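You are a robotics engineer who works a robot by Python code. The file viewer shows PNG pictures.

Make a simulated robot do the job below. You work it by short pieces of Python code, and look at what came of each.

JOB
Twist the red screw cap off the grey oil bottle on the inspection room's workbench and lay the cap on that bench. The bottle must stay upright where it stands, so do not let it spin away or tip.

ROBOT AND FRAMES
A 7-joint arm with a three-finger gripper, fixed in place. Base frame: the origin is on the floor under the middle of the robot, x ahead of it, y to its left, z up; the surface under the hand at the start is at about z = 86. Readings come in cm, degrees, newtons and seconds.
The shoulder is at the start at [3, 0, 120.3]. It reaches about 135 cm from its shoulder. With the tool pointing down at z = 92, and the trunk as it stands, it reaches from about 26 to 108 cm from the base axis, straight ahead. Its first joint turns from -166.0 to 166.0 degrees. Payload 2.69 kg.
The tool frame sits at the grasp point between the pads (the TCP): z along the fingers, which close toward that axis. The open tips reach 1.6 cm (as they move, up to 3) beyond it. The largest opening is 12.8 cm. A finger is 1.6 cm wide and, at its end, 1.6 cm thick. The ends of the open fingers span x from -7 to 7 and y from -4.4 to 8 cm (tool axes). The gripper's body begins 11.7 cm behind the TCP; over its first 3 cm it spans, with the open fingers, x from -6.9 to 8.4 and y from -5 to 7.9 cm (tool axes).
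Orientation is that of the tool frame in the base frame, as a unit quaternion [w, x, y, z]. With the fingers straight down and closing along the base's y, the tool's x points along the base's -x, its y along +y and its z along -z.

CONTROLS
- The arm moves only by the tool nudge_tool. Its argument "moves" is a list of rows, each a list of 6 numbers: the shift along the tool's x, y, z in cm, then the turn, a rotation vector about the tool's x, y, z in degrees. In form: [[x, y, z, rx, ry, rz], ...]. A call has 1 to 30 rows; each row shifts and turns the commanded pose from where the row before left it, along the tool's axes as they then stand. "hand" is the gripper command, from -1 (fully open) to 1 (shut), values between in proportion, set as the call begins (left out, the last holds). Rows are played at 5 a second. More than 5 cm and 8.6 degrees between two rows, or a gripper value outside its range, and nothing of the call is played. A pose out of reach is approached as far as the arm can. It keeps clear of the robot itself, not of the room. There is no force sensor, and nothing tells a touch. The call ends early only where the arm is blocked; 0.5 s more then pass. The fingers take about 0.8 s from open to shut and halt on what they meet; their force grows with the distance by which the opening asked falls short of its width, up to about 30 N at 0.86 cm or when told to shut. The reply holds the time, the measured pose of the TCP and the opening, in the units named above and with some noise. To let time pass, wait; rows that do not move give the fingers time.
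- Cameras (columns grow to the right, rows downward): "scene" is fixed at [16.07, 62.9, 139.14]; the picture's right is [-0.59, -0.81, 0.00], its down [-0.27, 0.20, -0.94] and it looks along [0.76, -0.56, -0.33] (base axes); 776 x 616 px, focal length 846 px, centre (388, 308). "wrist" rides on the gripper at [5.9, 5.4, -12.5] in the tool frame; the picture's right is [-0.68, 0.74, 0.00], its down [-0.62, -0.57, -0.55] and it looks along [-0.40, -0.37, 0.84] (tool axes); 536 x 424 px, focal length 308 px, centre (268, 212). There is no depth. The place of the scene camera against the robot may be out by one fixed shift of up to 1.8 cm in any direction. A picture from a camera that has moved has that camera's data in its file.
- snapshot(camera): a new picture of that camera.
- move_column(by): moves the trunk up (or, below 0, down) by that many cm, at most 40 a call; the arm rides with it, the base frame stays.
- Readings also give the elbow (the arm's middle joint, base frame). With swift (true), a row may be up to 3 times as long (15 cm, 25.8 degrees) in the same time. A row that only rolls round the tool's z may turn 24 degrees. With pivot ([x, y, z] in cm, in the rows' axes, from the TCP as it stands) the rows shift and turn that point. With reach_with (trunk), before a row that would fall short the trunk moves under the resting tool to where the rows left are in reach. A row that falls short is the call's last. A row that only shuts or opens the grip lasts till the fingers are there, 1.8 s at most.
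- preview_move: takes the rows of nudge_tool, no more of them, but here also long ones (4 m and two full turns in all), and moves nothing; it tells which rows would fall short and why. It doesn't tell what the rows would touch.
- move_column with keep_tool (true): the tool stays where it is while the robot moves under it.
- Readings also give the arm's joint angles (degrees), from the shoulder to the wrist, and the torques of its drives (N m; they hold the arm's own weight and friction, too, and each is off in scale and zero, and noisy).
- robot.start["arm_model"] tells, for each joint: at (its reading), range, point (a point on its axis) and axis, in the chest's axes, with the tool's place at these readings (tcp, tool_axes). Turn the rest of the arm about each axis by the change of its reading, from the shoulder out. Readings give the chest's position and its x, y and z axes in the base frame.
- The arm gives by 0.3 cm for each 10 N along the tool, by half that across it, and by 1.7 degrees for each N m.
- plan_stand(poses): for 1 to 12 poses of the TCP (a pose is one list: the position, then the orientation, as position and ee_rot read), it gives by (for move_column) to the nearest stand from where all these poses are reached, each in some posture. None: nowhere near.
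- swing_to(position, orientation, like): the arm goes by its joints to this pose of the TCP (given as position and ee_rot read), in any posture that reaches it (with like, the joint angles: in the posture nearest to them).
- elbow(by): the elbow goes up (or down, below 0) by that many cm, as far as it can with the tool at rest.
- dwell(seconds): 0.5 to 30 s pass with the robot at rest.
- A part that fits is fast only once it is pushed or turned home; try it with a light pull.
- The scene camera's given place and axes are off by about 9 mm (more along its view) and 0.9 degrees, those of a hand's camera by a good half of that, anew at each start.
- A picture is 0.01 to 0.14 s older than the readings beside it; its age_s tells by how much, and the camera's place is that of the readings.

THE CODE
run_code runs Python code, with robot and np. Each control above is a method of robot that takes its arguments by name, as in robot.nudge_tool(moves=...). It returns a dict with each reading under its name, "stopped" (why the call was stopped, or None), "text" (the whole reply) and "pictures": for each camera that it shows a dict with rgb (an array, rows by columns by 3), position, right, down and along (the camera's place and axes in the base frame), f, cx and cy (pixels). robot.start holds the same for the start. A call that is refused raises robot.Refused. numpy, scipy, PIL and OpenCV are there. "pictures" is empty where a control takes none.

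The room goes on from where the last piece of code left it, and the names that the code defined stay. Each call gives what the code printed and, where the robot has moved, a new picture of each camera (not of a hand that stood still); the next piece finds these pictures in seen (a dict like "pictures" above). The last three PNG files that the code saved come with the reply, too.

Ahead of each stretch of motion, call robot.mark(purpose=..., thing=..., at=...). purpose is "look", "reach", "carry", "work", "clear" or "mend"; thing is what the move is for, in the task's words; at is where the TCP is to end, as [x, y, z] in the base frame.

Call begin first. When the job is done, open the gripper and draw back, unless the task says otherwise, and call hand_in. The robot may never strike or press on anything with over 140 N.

Request:
begin()

```text
The code runs in /workdir/runs/start0.
clock: 0.0
position: [57.16, 40.07, 126.58]
ee_rot: [0.0, -0.001, 1.0, 0.001]
grip_width: 12.81
joint angles: [-36.5, 6.8, 17.9, 88.8, 0.0, 66.4, 36.4]
joint torques: [-1.47, -48.85, -20.77, -25.32, 0.18, -0.18, 0.12]
elbow: [18.15, 10.95, 170.75]
trunk travel left (down, up): [-15.0, 20.0]
chest position: [0.05, 0.09, 120.28]
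chest axes: [[1.0, 0.0003, -0.0001], [-0.0003, 1.0, -0.0001], [0.0001, 0.0001, 1.0]]
at 0 s; pictures: scene, wrist
```

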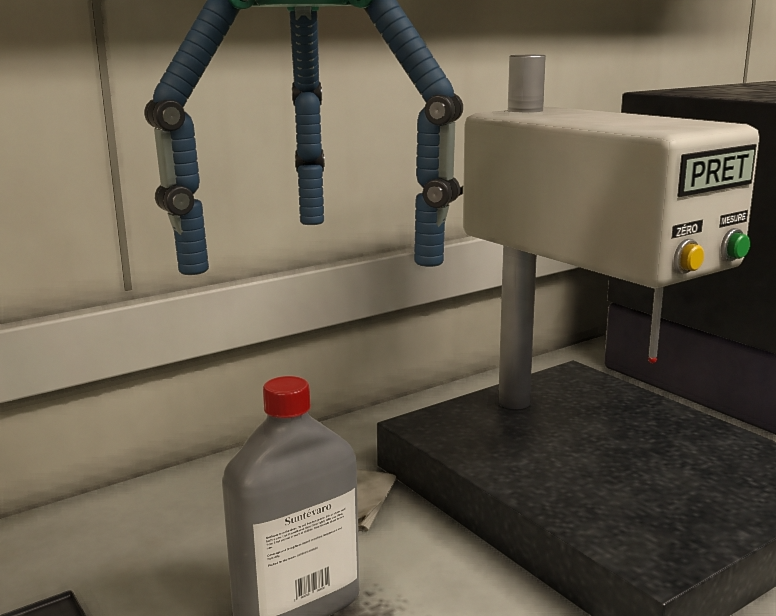

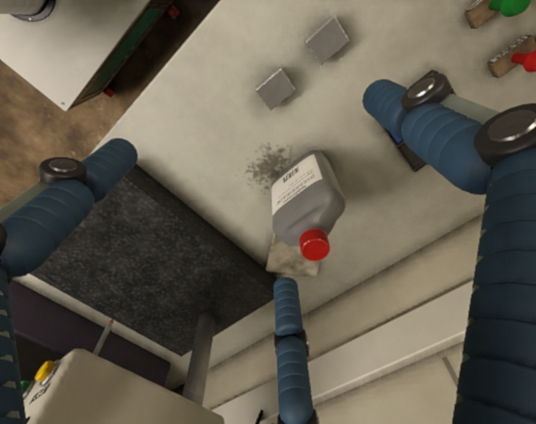

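```python
import pprint
s=robot.start
for k,v in s.items():
    if k!='pictures': print(k, ':', v)
for c,p in s['pictures'].items():
    print(c,{k:(v if k!='rgb' else v.shape) for k,v in p.items()})
from PIL import Image
for c,p in s['pictures'].items():
    im=Image.fromarray(p['rgb']); im.resize((im.width*2,im.height*2),Image.LANCZOS).save(c+'0.png')
print([m for m in dir(robot) if not m.startswith('_')])
```

```text
stopped : None
text : clock: 0.0
position: [57.16, 40.07, 126.58]
ee_rot: [0.0, -0.001, 1.0, 0.001]
grip_width: 12.81
joint angles: [-36.5, 6.8, 17.9, 88.8, 0.0, 66.4, 36.4]
joint torques: [-1.47, -48.85, -20.77, -25.32, 0.18, -0.18, 0.12]
elbow: [18.15, 10.95, 170.75]
trunk travel left (down, up): [-15.0, 20.0]
chest position: [0.05, 0.09, 120.28]
chest axes: [[1.0, 0.0003, -0.0001], [-0.0003, 1.0, -0.0001], [0.0001, 0.0001, 1.0]]
clock : 0.0
position : [57.16, 40.07, 126.58]
ee_rot : [0.0, -0.001, 1.0, 0.001]
grip_width : 12.81
joint angles : [-36.5, 6.8, 17.9, 88.8, 0.0, 66.4, 36.4]
joint torques : [-1.47, -48.85, -20.77, -25.32, 0.18, -0.18, 0.12]
elbow : [18.15, 10.95, 170.75]
trunk travel left (down, up) : [-15.0, 20.0]
chest position : [0.05, 0.09, 120.28]
chest axes : [[1.0, 0.0003, -0.0001], [-0.0003, 1.0, -0.0001], [0.0001, 0.0001, 1.0]]
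arm_model : {'at': [-36.46, 6.84, 17.9, 88.84, 0.0, 66.41, 36.44], 'range': [[-164.0, 164.0], [-84.0, 118.0], [-26.0, 95.0], [2.0, 147.0], [-164.0, 164.0], [-115.0, 115.0], [-172.0, 172.0]], 'point': [[2.99, -0.01, -17.77], [2.99, -0.01, 0.03], [5.63, 1.94, 27.39], [18.19, 11.22, 50.54], [31.64, 21.16, 48.15], [57.15, 40.0, 34.31], [57.15, 40.0, 27.31]], 'axis': [[0.0001, 0.0001, -1.0], [-0.5942, 0.8043, 0.0], [-0.5942, 0.8043, 0.0], [-0.5942, 0.8043, 0.0], [0.7371, 0.5447, -0.4], [-0.5943, 0.8043, 0.0], [0.0002, 0.0001, -1.0]], 'slides': [False, False, False, False, False, False, False], 'tcp': [57.15, 40.0, 6.31], 'tool_axes': [[-1.0, -0.0004, -0.0002], [-0.0004, 1.0, 0.0001], [0.0002, 0.0001, -1.0]]}
scene {'position': array([ 16.07,  62.9 , 139.14]), 'right': array([-0.5892, -0.808 ,  0.    ]), 'down': array([-0.2699,  0.1968, -0.9426]), 'along': array([ 0.7616, -0.5554, -0.334 ]), 'f': 846.2, 'cx': 388.0, 'cy': 308.0, 'age_s': 0.109, 'rgb': (616, 776, 3)}
wrist {'position': array([ 51.33,  45.49, 138.88]), 'right': array([ 6.760e-01,  7.369e-01, -4.000e-04]), 'down': array([ 0.6167, -0.5655,  0.5476]), 'along': array([ 0.4034, -0.3705, -0.8367]), 'f': 307.9, 'cx': 268.0, 'cy': 212.0, 'age_s': 0.036, 'rgb': (424, 536, 3)}
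['Refused', 'start']
at 0 s; pictures: scene0.png, wrist0.png
```

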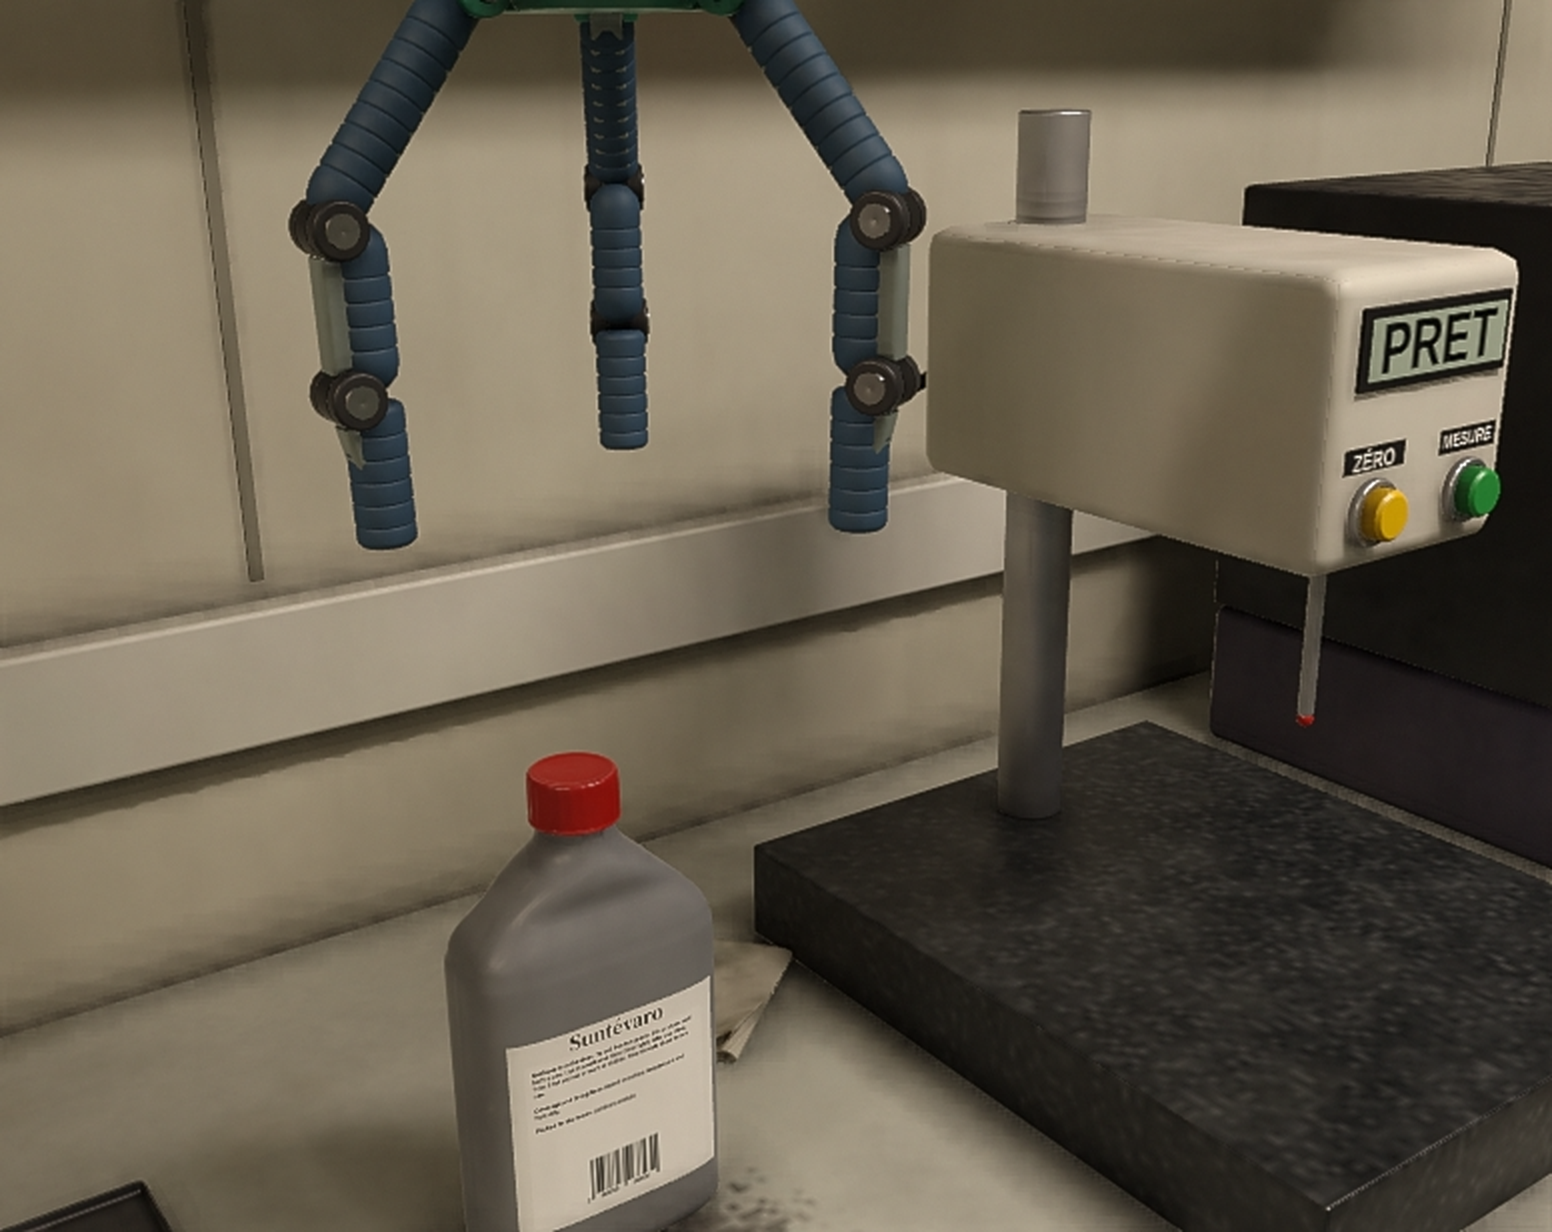

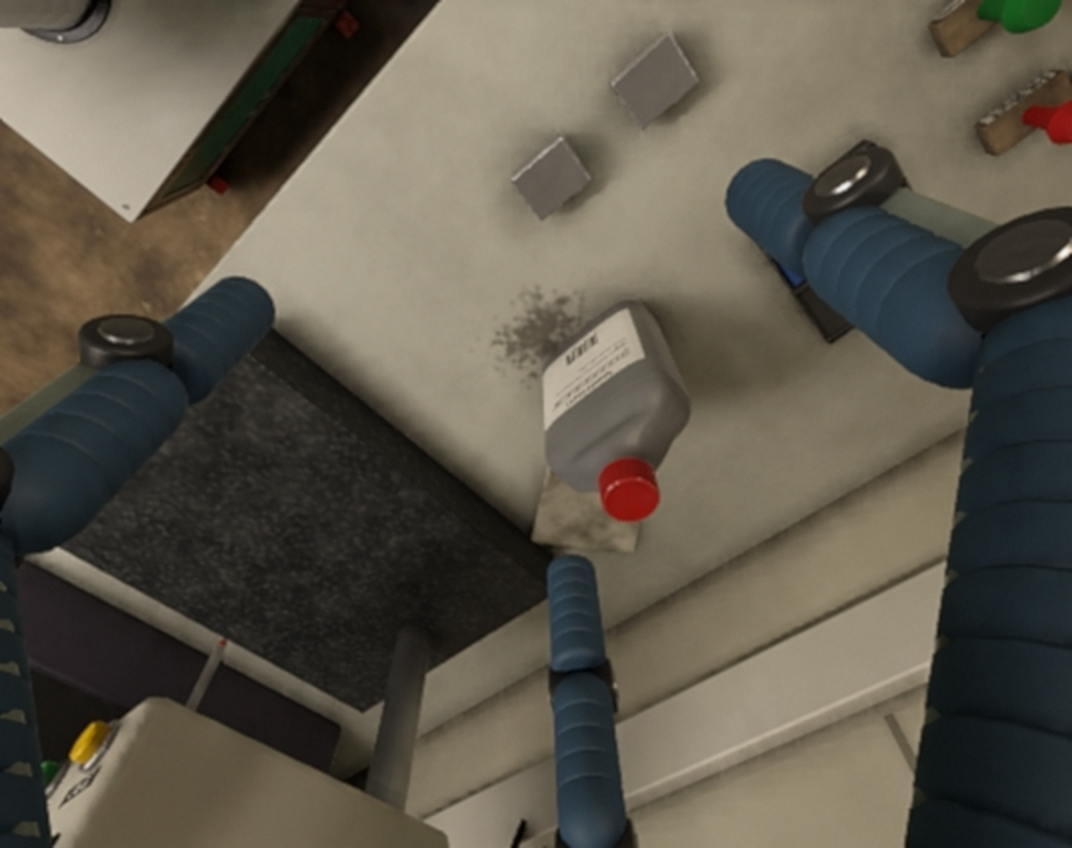

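```python
P0=s['pictures']
def ray(p,u,v):
    d=np.array(p['along'])+np.array(p['right'])*(u-p['cx'])/p['f']+np.array(p['down'])*(v-p['cy'])/p['f']
    return np.array(p['position'],float), d/np.linalg.norm(d)
def tri(*obs):
    A=np.zeros((3,3));b=np.zeros(3)
    rs=[ray(*o) for o in obs]
    for o,d in rs:
        M=np.eye(3)-np.outer(d,d);A+=M;b+=M@o
    x=np.linalg.solve(A,b)
    return x,[np.linalg.norm(np.cross(x-o,d)) for o,d in rs]
def onz(p,u,v,z):
    o,d=ray(p,u,v); return o+d*(z-o[2])/d[2]
def proj(p,x):
    d=np.array(x,float)-p['position']; z=d@p['along']
    return np.array([p['cx']+p['f']*(d@p['right'])/z,p['cy']+p['f']*(d@p['down'])/z])
np.set_printoptions(precision=2,suppress=True)
def crop(p,box,k,name):
    im=Image.fromarray(p['rgb']).crop(box); im.resize((im.width*k,im.height*k),Image.BICUBIC).save(name)
S=P0['scene'];W=P0['wrist']
print('cap',tri((S,286.5,384.5),(W,315,247)))
print('probe',tri((S,652.5,360),(W,111.5,321)))
print('plate corner',tri((S,377.5,423),(W,273,285)))
print('finger far',tri((S,312,222),(W,286,281)))
for n,uv in dict(b1=(276,89),b2=(327,40),spot=(270,165),base1=(316,150),edge1=(220,0),edge2=(100,145)).items():
    print(n,onz(W,*uv,86),onz(W,*uv,89))
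crop(W,(230,0,400,290),5,'a.png')
crop(S,(200,350,420,616),5,'b.png')
```

```text
cap (array([ 72.52,  32.88, 110.  ]), [np.float64(0.6744815574145608), np.float64(0.6744815574145534)])
probe (array([ 66.68,  -8.07, 103.37]), [np.float64(0.7982525626850239), np.float64(0.7982525626850006)])
plate corner (array([85.8 , 14.33, 95.18]), [np.float64(0.6910023090762761), np.float64(0.6910023090762623)])
finger far (array([ 61.3 ,  36.76, 126.32]), [np.float64(0.7603746097752793), np.float64(0.7603746097752634)])
b1 [60.08 39.2  86.  ] [59.58 39.56 89.  ]
b2 [60.05 49.5  86.  ] [59.56 49.27 89.  ]
spot [69.35 29.44 86.  ] [68.33 30.35 89.  ]
base1 [72.81 37.58 86.  ] [71.59 38.02 89.  ]
edge1 [45.81 41.31 86.  ] [46.13 41.54 89.  ]
edge2 [45.82  9.55 86.  ] [46.13 11.59 89.  ]
at 0 s; pictures: a.png, b.png
```

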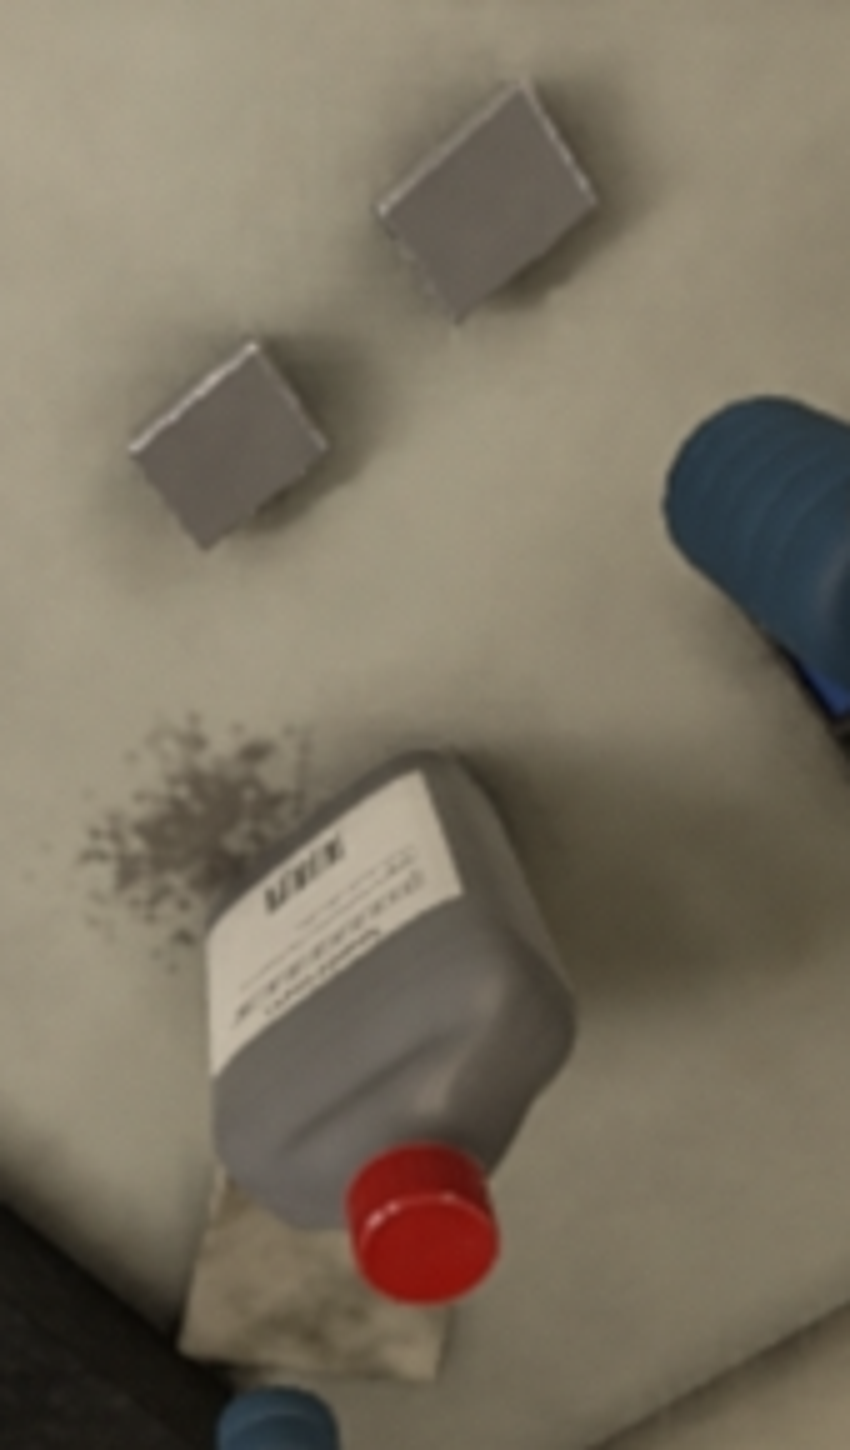

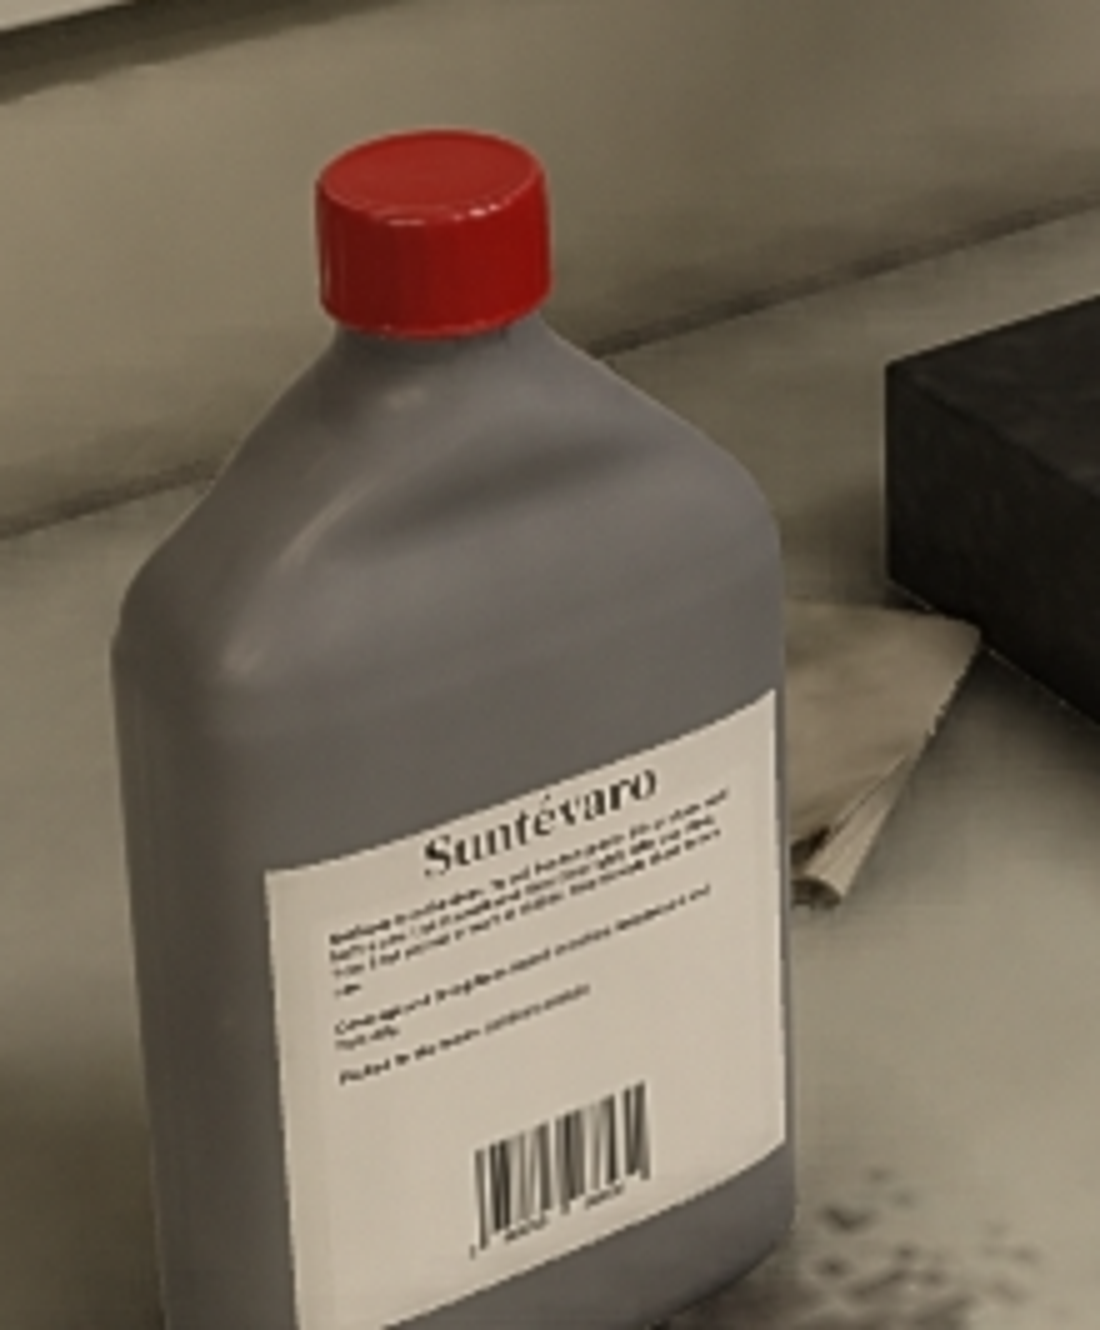

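```python
from scipy.spatial.transform import Rotation as Rot
def Rm(q): return Rot.from_quat([q[1],q[2],q[3],q[0]]).as_matrix()
p0=np.array(s['position']);R0=Rm(s['ee_rot'])
for t in [(0,7.2,1.6),(6.235,-3.6,1.6),(-6.235,-3.6,1.6)]:
    x=p0+R0@np.array(t); print(x,proj(S,x),proj(W,x))
print('wall foot',onz(W,480,215,86),onz(W,310,313,86), onz(S,0,517,86), onz(S,220,447,86))
def onx(p,u,v,x):
    o,d=ray(p,u,v); return o+d*(x-o[0])/d[0]
print('shadow',onx(S,50,55,98),onx(S,400,50,98),onx(S,650,30,98))
print('bottle shadow',onz(W,390,180,86))
crop(S,(130,150,480,300),4,'a.png')
crop(S,(250,365,325,430),14,'b.png')
crop(W,(290,220,340,270),16,'c.png')
```

```text
[ 57.15  47.27 124.99] [168.81 292.32] [389.53  95.68]
[ 50.93  36.46 124.97] [403.13 284.83] [124.3  154.77]
[ 63.4   36.49 124.97] [288.11 237.51] [291.76 288.37]
wall foot [106.96  53.84  86.  ] [107.49   8.84  86.  ] [106.55  50.12  86.  ] [106.76  23.48  86.  ]
shadow [ 98.    40.74 135.17] [ 98.     1.43 134.57] [ 98.   -43.86 136.16]
bottle shadow [87.25 44.32 86.  ]
at 0 s; pictures: a.png, b.png, c.png
```

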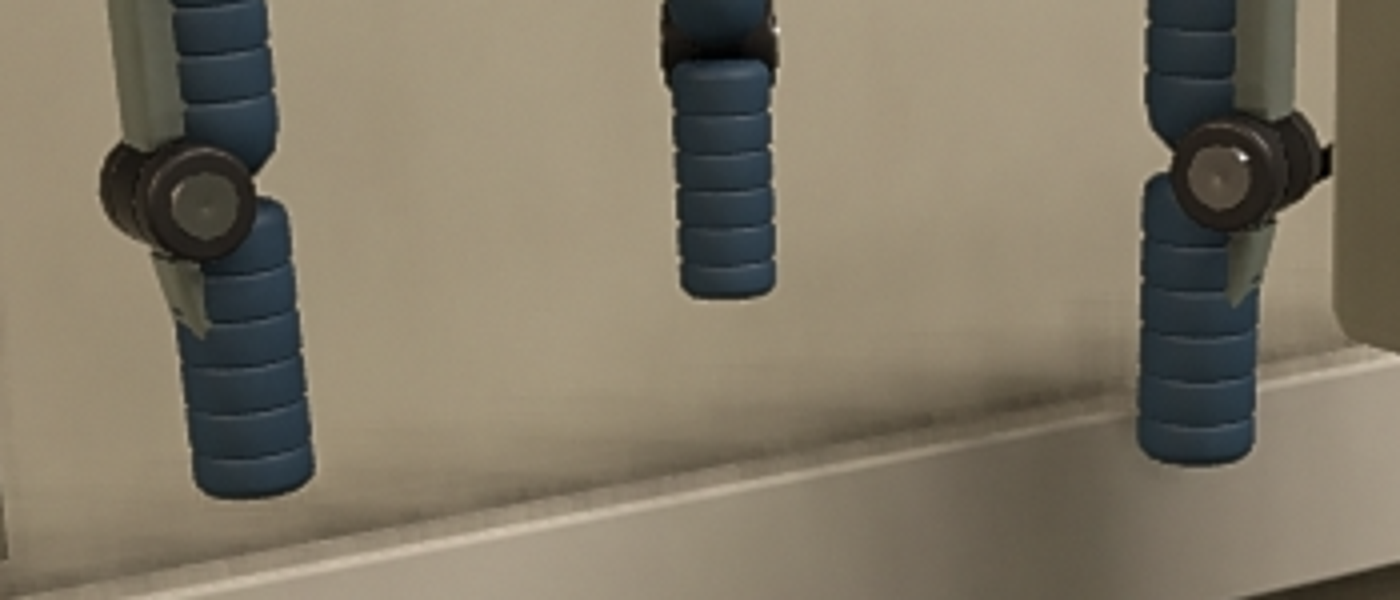

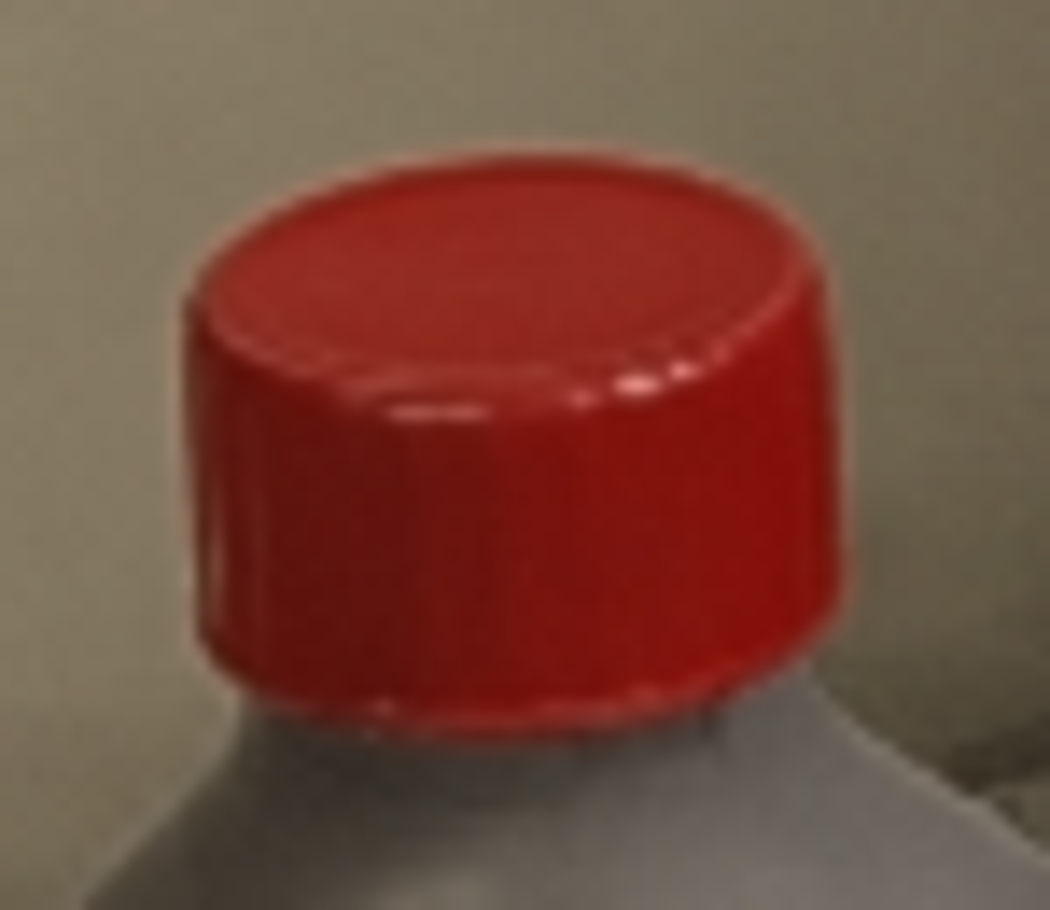

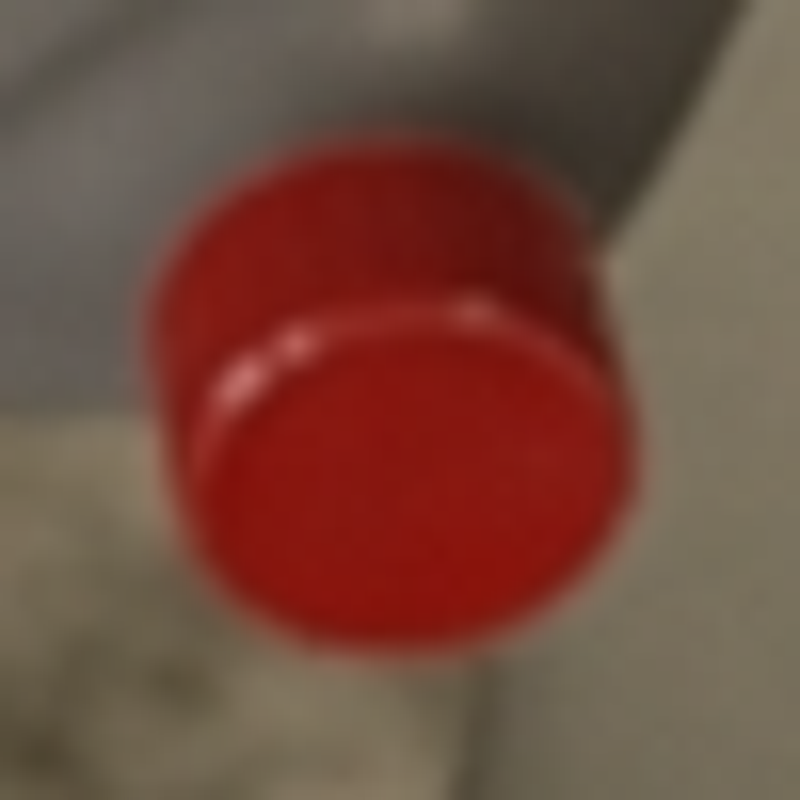

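```python
from scipy.optimize import least_squares
def adj(p,d):
    q=dict(p); r=Rot.from_rotvec(np.radians(d[3:6])).as_matrix()
    q['position']=np.array(p['position'])+d[:3]
    for k in('right','down','along'): q[k]=r@np.array(p[k])
    return q
def adjw(p,d,R):
    return adj(p,np.r_[R@d[:3],R@d[3:6]])
tipsT=np.array([(0,7.2,1.6),(6.235,-3.6,1.6),(-6.235,-3.6,1.6)])
tipsS0=np.array([(193.5,269.5),(429.3,261.7),(312,221.0)])
pairs=[((286.3,384.9),(315.8,249.7)),((652.5,360),(111.5,321))]
def res(v):
    Sc=adj(S,v[:6]);Wc=adjw(W,v[6:12],R0);r=[]
    for t,o in zip(tipsT,tipsS0): r+=list((proj(Sc,p0+R0@t)-o)/2)
    for i,(a,b) in enumerate(pairs):
        x=v[12+3*i:15+3*i]; r+=list(proj(Sc,x)-a)+list(proj(Wc,x)-b)
    r+=list(v[:3]/1.2)+list(v[3:6]/0.55)+list(v[6:9]/0.3)+list(v[9:12]/0.3)
    return r
f=least_squares(res,np.r_[np.zeros(12),72.5,33,110,66.7,-8,103]);print(f.x,np.array(res(f.x)))
print(np.sqrt(np.diag(np.linalg.inv(f.jac.T@f.jac))))
def Ryaw(y): return Rot.from_euler('z',y,degrees=True).as_matrix()@np.diag([-1.,1,-1])
def path_rows(pa,Ra,pts,Rs):
    rows=[];p=np.array(pa,float);R=Ra
    for q,Q in zip(pts,Rs):
        rows.append([float(a) for a in np.r_[R.T@(q-p),np.degrees(Rot.from_matrix(R.T@Q).as_rotvec())]]);p=q;R=Q
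    return rows
def line_rows(pa,Ra,pb,Rb,n,rv=None):
    if rv is None: rv=Rot.from_matrix(Ra.T@Rb).as_rotvec()
    ts=np.arange(1,n+1)/n
    return path_rows(pa,Ra,[np.array(pa)+(np.array(pb)-pa)*t for t in ts],[Ra@Rot.from_rotvec(rv*t).as_matrix() for t in ts])
c=f.x[12:15]
rows=line_rows(p0,R0,[c[0],c[1],c[2]+6.5],Ryaw(-138),17)
print(robot.preview_move(moves=rows)['text'])
```

```text
[  0.53   1.05  -1.34  -0.1   -0.17   0.32  -0.05   0.09   0.06  -0.11
  -0.01  -0.06  74.83  32.62 107.91  66.73  -6.27 103.39] [ 0.5   0.04  0.02  0.68 -0.9  -0.67  0.05 -0.    0.07 -0.02  0.06 -0.07
  0.1  -0.08  0.44  0.88 -1.12 -0.19 -0.31  0.59 -0.17  0.31  0.2  -0.35
 -0.05 -0.2 ]
[0.44 0.37 0.38 0.35 0.43 0.41 0.28 0.24 0.27 0.26 0.29 0.29 0.73 0.45
 0.52 0.71 1.32 0.78]
every row is in reach
at 0 s; pictures: scene, wrist
```

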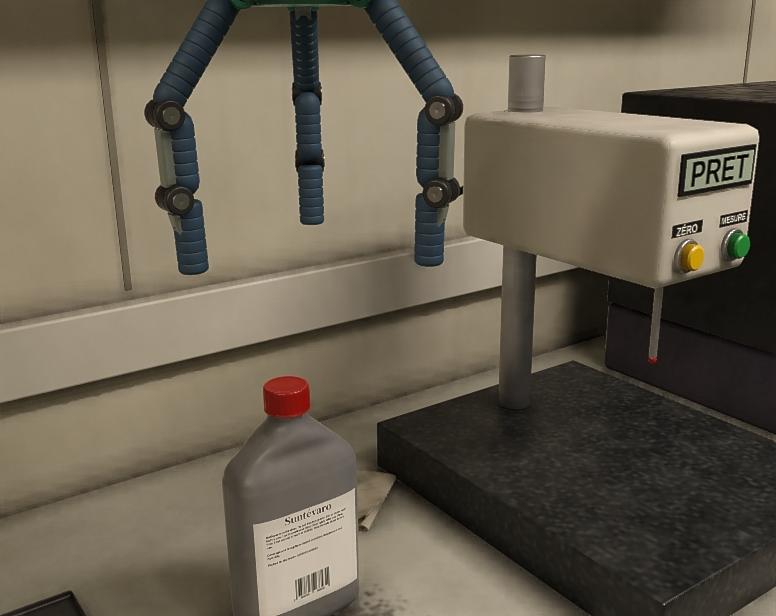

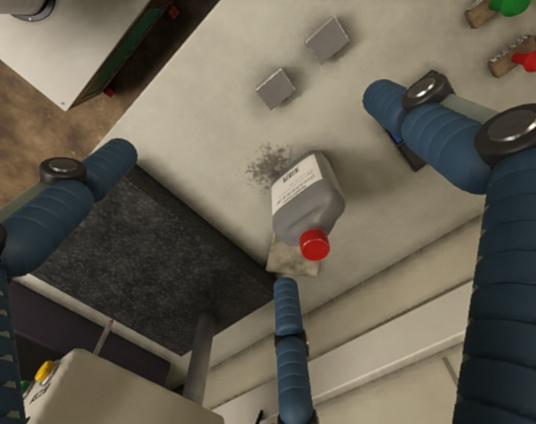

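```python
log=[]
def st(r):
    return np.array(r['position']),Rm(r['ee_rot'])
def show(r):
    print({k:r[k] for k in('clock','position','ee_rot','grip_width','joint angles','joint torques','stopped')})
    R=Rm(r['ee_rot']);print('yaw',np.degrees(np.arctan2(-R[1,0],-R[0,0])),'z axis',np.degrees(R[:2,2]))
cp=np.array([74.8,32.6,114.0]);cR=Ryaw(-141)
robot.mark(purpose='reach',thing='red screw cap',at=[74.8,32.6,109.0])
r1=robot.nudge_tool(moves=line_rows(p0,R0,cp,cR,17),hand=0.0);show(r1);print(r1['pictures'].keys())
```

```text
{'clock': 3.9, 'position': [74.83, 32.62, 113.79], 'ee_rot': [-0.001, 0.942, 0.335, -0.002], 'grip_width': 6.34, 'joint angles': [-24.3, 22.8, 19.7, 77.1, 0.0, 60.6, 165.4], 'joint torques': [-0.55, -63.17, -23.35, -24.21, -0.1, -0.27, 0.18], 'stopped': None}
yaw -140.8462625004743 z axis [-0.25  0.03]
dict_keys([])
at 4 s; pictures: scene, wrist
```

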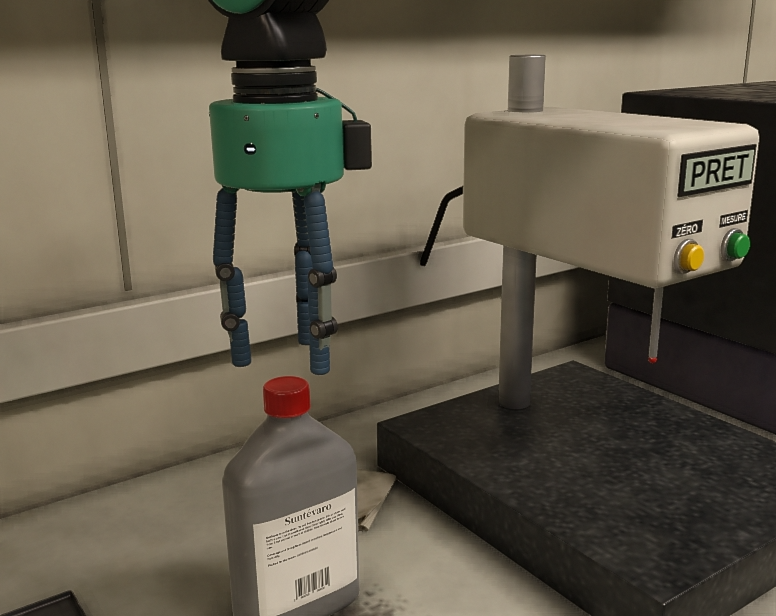

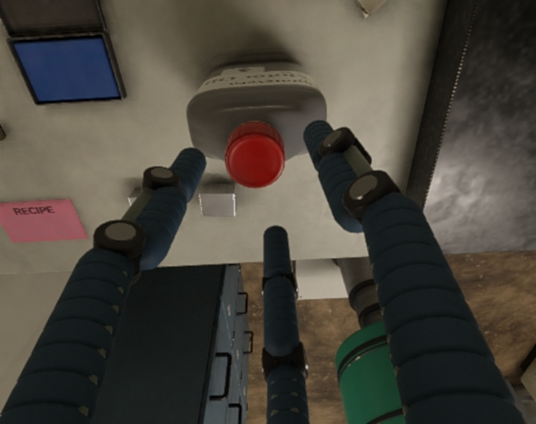

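```python
P1=dict(seen);S1=P1['scene'];W1=P1['wrist'];p1,R1=st(r1)
print({k:v for k,v in W1.items() if k!='rgb'})
crop(S1,(215,310,345,430),9,'a.png')
crop(W1,(160,90,350,270),6,'b.png')
```

```text
{'position': array([ 82.97,  32.19, 126.21]), 'right': array([-0.06, -1.  ,  0.  ]), 'down': array([-0.83,  0.05,  0.55]), 'along': array([-0.55,  0.03, -0.83]), 'f': 307.9, 'cx': 268.0, 'cy': 212.0, 'age_s': 0.052}
at 4 s; pictures: a.png, b.png
```

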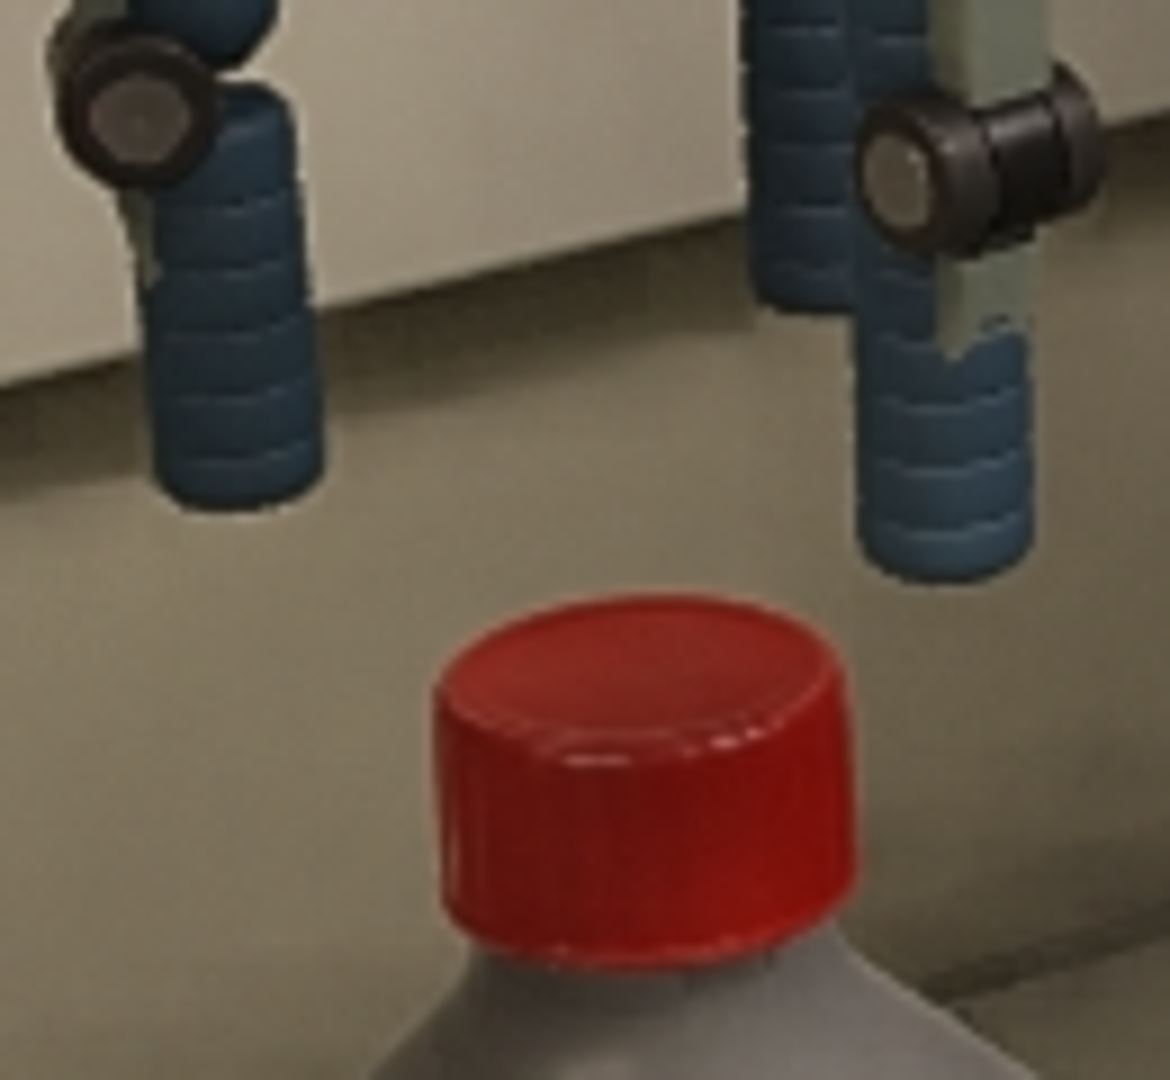

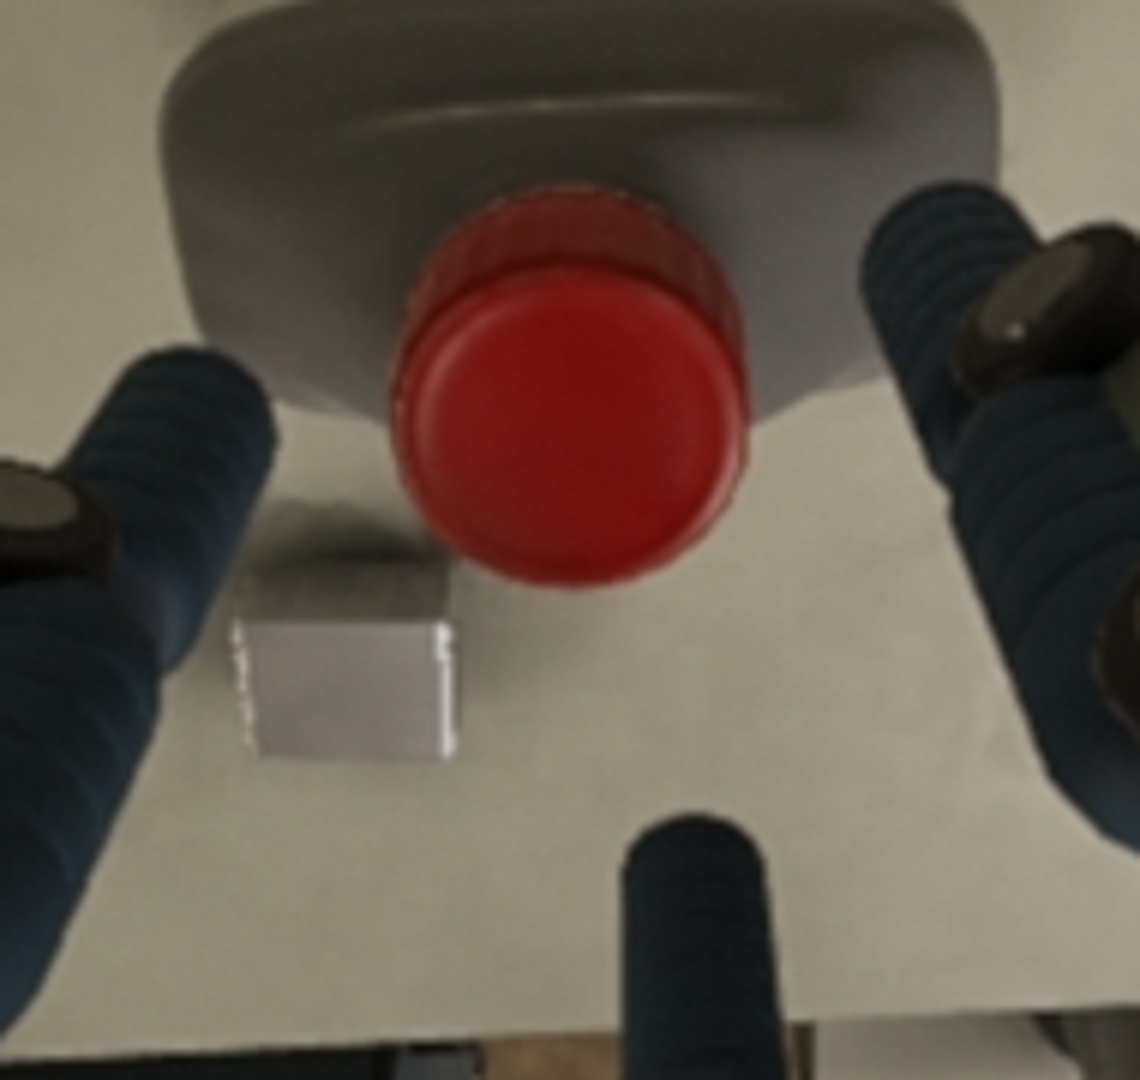

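```python
import cv2
K=8
def up(p,box):
    a=p['rgb'][box[1]:box[3],box[0]:box[2]].astype(np.float32)
    return cv2.resize(cv2.GaussianBlur(a,(0,0),0.5),None,fx=K,fy=K,interpolation=cv2.INTER_CUBIC)
def biggest(m,box):
    n,l,stt,_=cv2.connectedComponentsWithStats(m.astype(np.uint8))
    i=1+np.argmax(stt[1:,4]);v,u=np.nonzero(l==i)
    return np.c_[(u+.5)/K+box[0],(v+.5)/K+box[1]]
def redpts(p,box):
    a=up(p,box);return biggest((a[...,0]-a[...,1])/(a[...,0]+a[...,1]+1)>0.30,box)
def bluepts(p,box):
    a=up(p,box);return biggest((a[...,2]-a[...,0])/(a[...,2]+a[...,0]+1)>-0.02,box)
def projn(p,X):
    d=X-p['position'];z=d@p['along']
    return np.c_[p['cx']+p['f']*(d@p['right'])/z,p['cy']+p['f']*(d@p['down'])/z]
th=np.linspace(0,2*np.pi,90,endpoint=False);circ=np.c_[np.cos(th),np.sin(th),0*th]
def capm(c,r,h,e=0.12):
    return np.vstack([c+circ*(r-e),c+circ*r-[0,0,e],c+circ*r-[0,0,h-0.05]])
def tipm(i,w,ext,rf,e=0.3):
    a=np.radians([90,-30,210][i]);c=np.array([np.cos(a),np.sin(a),0])*(w/2+0.8)+[0,0,ext]
    return np.vstack([c+circ*(rf-e),c+circ*(rf-0.3*e)-[0,0,0.3*e],c+circ*rf-[0,0,e]])
def dirs(a0,a1,n):
    a=np.radians(np.linspace(a0,a1,n));return np.c_[np.cos(a),np.sin(a)]
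def sup(P,D): return (P@D.T).max(0)
Dall=dirs(0,345,24)
capobs=[(S,None,redpts(S,(250,365,325,430))),(W,R0,redpts(W,(290,220,340,270))),(W1,R1,redpts(W1,(215,110,295,200)))]
capobs=[(p,R,sup(P,Dall)) for p,R,P in capobs]
# finger: picture, is wrist, pose, finger, open?, box, directions
fo=[(S,0,p0,R0,0,1,(170,255,215,280),(10,170)),(S,0,p0,R0,1,1,(408,250,450,272),(10,170)),(S,0,p0,R0,2,1,(295,208,330,230),(10,170)),
    (S1,0,p1,R1,1,0,(226,352,258,372),(10,170)),(S1,0,p1,R1,2,0,(305,358,336,380),(10,170)),(S1,0,p1,R1,0,0,(292,332,309,350),(95,170)),
    (W1,1,p1,R1,1,0,(175,142,212,170),(-110,10)),(W1,1,p1,R1,0,0,(298,114,335,140),(-185,-60)),(W1,1,p1,R1,2,0,(256,220,296,245),(-170,-15)),
    (W,1,p0,R0,1,1,(105,133,143,168),(-110,25)),(W,1,p0,R0,0,1,(357,73,398,112),(-200,-70)),(W,1,p0,R0,2,1,(268,272,304,294),(-170,-15))]
fobs=[(p,w,pp,R,i,o,dirs(*dd,7),sup(bluepts(p,box),dirs(*dd,7))) for p,w,pp,R,i,o,box,dd in fo]
def res(v,verbose=False):
    r=[];c=v[12:15]
    for p,R,o in capobs:
        q=adj(p,v[:6]) if R is None else adjw(p,v[6:12],R)
        e=sup(projn(q,capm(c,v[15],v[16])),Dall)-o;r+=list(e/1.0)
        if verbose:print('cap',e)
    for p,w,pp,R,i,o,D,ob in fobs:
        q=adjw(p,v[6:12],R) if w else adj(p,v[:6])
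        X=pp+tipm(i,12.81 if o else v[20],v[17] if o else v[18],v[19])@R.T
        e=sup(projn(q,X),D)-ob;r+=list(e/2)
        if verbose:print('fin',w,i,o,e)
    r+=list(v[:3]/1.2)+list(v[3:6]/0.55)+list(v[6:9]/0.3)+list(v[9:12]/0.3)+[(v[17]-1.6)/0.1,(v[20]-6.34)/.1]
    return np.array(r)
f=least_squares(res,np.r_[f.x[:12],74.8,32.6,107.9,1.9,2.2,1.6,2.8,0.8,6.34],loss='soft_l1');V=f.x
print(V);print(np.sqrt(np.diag(np.linalg.inv(f.jac.T@f.jac))));_=res(V,True)
```

```text
[  0.01   0.44  -2.08  -0.07  -1.37   1.14  -0.09   0.17  -0.54  -0.44
  -0.02  -0.69  74.95  33.11 108.61   1.89   2.25   1.62   2.91   0.77
   6.42]
[0.24 0.19 0.22 0.23 0.22 0.22 0.06 0.07 0.15 0.25 0.17 0.19 0.03 0.03
 0.16 0.02 0.07 0.1  0.14 0.03 0.07]
cap [-0.68 -0.35 -0.16  0.04  0.16 -0.07  0.09 -0.04  0.14  0.34  0.12 -0.11
  0.12  0.32  0.37  0.12  0.02 -0.08 -0.04  0.03  0.03  0.25  0.45  0.2 ]
cap [ 0.5   0.29  0.27  0.14 -0.18 -0.43 -0.21 -0.24 -0.05 -0.02  0.14  0.27
  0.04 -0.04  0.15  0.17  0.19  0.11  0.14 -0.23 -0.22  0.06  0.07  0.32]
cap [-0.2   0.91  1.52  0.42 -0.18 -0.35 -0.25 -0.4  -0.6  -0.95 -0.08  0.72
  0.4  -0.19 -0.17 -0.33 -0.28 -0.19  0.21 -0.25 -0.17 -0.15 -0.3  -0.2 ]
fin 0 0 1 [ 0.14  0.23  0.16  0.47 -0.08 -0.11  0.49]
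fin 0 1 1 [ 0.12 -0.17 -0.33  0.24 -0.33 -0.56 -0.54]
fin 0 2 1 [0.18 0.18 0.29 1.35 0.69 0.54 0.73]
fin 0 1 0 [0.57 0.35 0.09 0.17 0.06 0.07 0.25]
fin 0 2 0 [ 0.97  0.43 -0.04 -0.51 -0.57 -0.88 -0.71]
fin 0 0 0 [-0.04 -0.05 -0.19 -0.26 -0.43 -0.44 -0.26]
fin 1 1 0 [ 0.34 -0.04 -0.55 -0.25  0.07  0.79  0.94]
fin 1 0 0 [ 0.16 -0.46 -0.85 -1.06 -1.02 -0.62  0.45]
fin 1 2 0 [0.65 0.24 0.66 1.02 1.23 1.16 1.55]
fin 1 1 1 [ 1.4   0.38 -0.47 -1.04 -1.5  -1.55 -2.17]
fin 1 0 1 [1.21 1.04 0.92 0.43 0.01 0.13 0.04]
fin 1 2 1 [-0.72 -1.43 -1.18 -0.08 -0.4  -1.05 -0.72]
at 4 s; pictures: none, as the robot has not moved
```

```python
def go(dp,dyaw=0,n=1,**kw):
    global cp,cR
    np_=cp+np.array(dp,float);rv=np.radians([0,0,-dyaw])
    nR=cR@Rot.from_rotvec(rv).as_matrix()
    r=robot.nudge_tool(moves=line_rows(cp,cR,np_,nR,n,rv),**kw);cp,cR=np_,nR;log.append(r);show(r);return r
robot.mark(purpose='reach',thing='red screw cap',at=[74.95,33.1,109.65])
r2=go([0.12,0.48,-4.15],0,4,hand=0.15)
```

```text
{'clock': 5.2, 'position': [75.05, 32.93, 109.74], 'ee_rot': [0.0, 0.943, 0.334, -0.003], 'grip_width': 5.43, 'joint angles': [-24.6, 24.3, 21.1, 77.4, 0.0, 57.5, 165.6], 'joint torques': [-1.37, -64.23, -24.13, -23.65, 0.04, -0.29, 0.04], 'stopped': None}
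yaw -140.99252922735815 z axis [-0.32 -0.11]
at 5 s; pictures: scene, wrist
```

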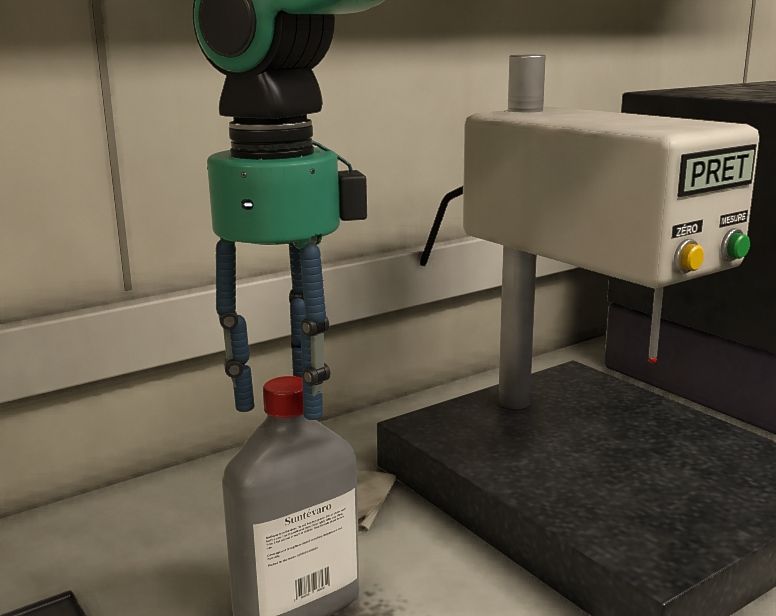

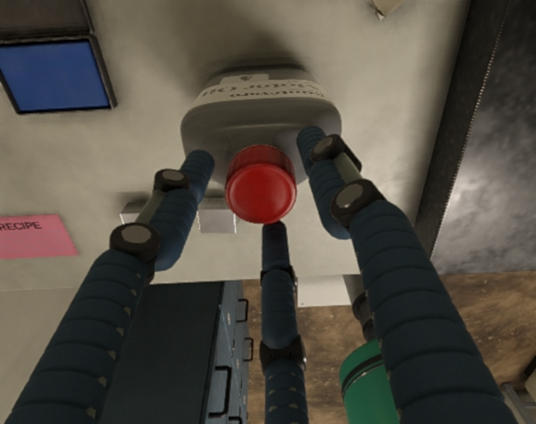

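```python
P2=dict(seen);S2=P2['scene'];W2=P2['wrist'];p2,R2=st(r2)
def overlay(p,q,Xs,box,k,name):
    im=np.array(Image.fromarray(p['rgb']).crop(box).resize(((box[2]-box[0])*k,(box[3]-box[1])*k),Image.BICUBIC))
    for X in Xs:
        uv=(projn(q,X)-box[:2])*k
        cv2.polylines(im,[cv2.convexHull(uv.astype(np.int32))],True,(255,255,0),1)
    Image.fromarray(im).save(name)
Xs=[capm(V[12:15],V[15],V[16])]+[p2+tipm(i,5.5,2.98,0.77)@R2.T for i in range(3)]
overlay(S2,adj(S2,V[:6]),Xs,(215,350,345,450),8,'a.png')
overlay(W2,adjw(W2,V[6:12],R2),Xs,(170,110,350,260),6,'b.png')
o=sup(redpts(W2,(215,135,305,232)),Dall);q=adjw(W2,V[6:12],R2)
g=least_squares(lambda c:sup(projn(q,capm(np.r_[c,V[14]],V[15],V[16])),Dall)-o,V[12:14]);print(g.x,g.x-p2[:2],g.fun)
```

```text
[75.11 32.93] [0.06 0.  ] [ 0.92  3.08  2.89 -1.13 -3.38 -3.34 -2.08  0.6   0.44  0.71  0.55  1.33
  1.01  0.09 -0.32 -0.72 -0.53 -0.67 -0.75 -0.83 -0.87 -0.3  -0.47  0.69]
at 5 s; pictures: a.png, b.png
```

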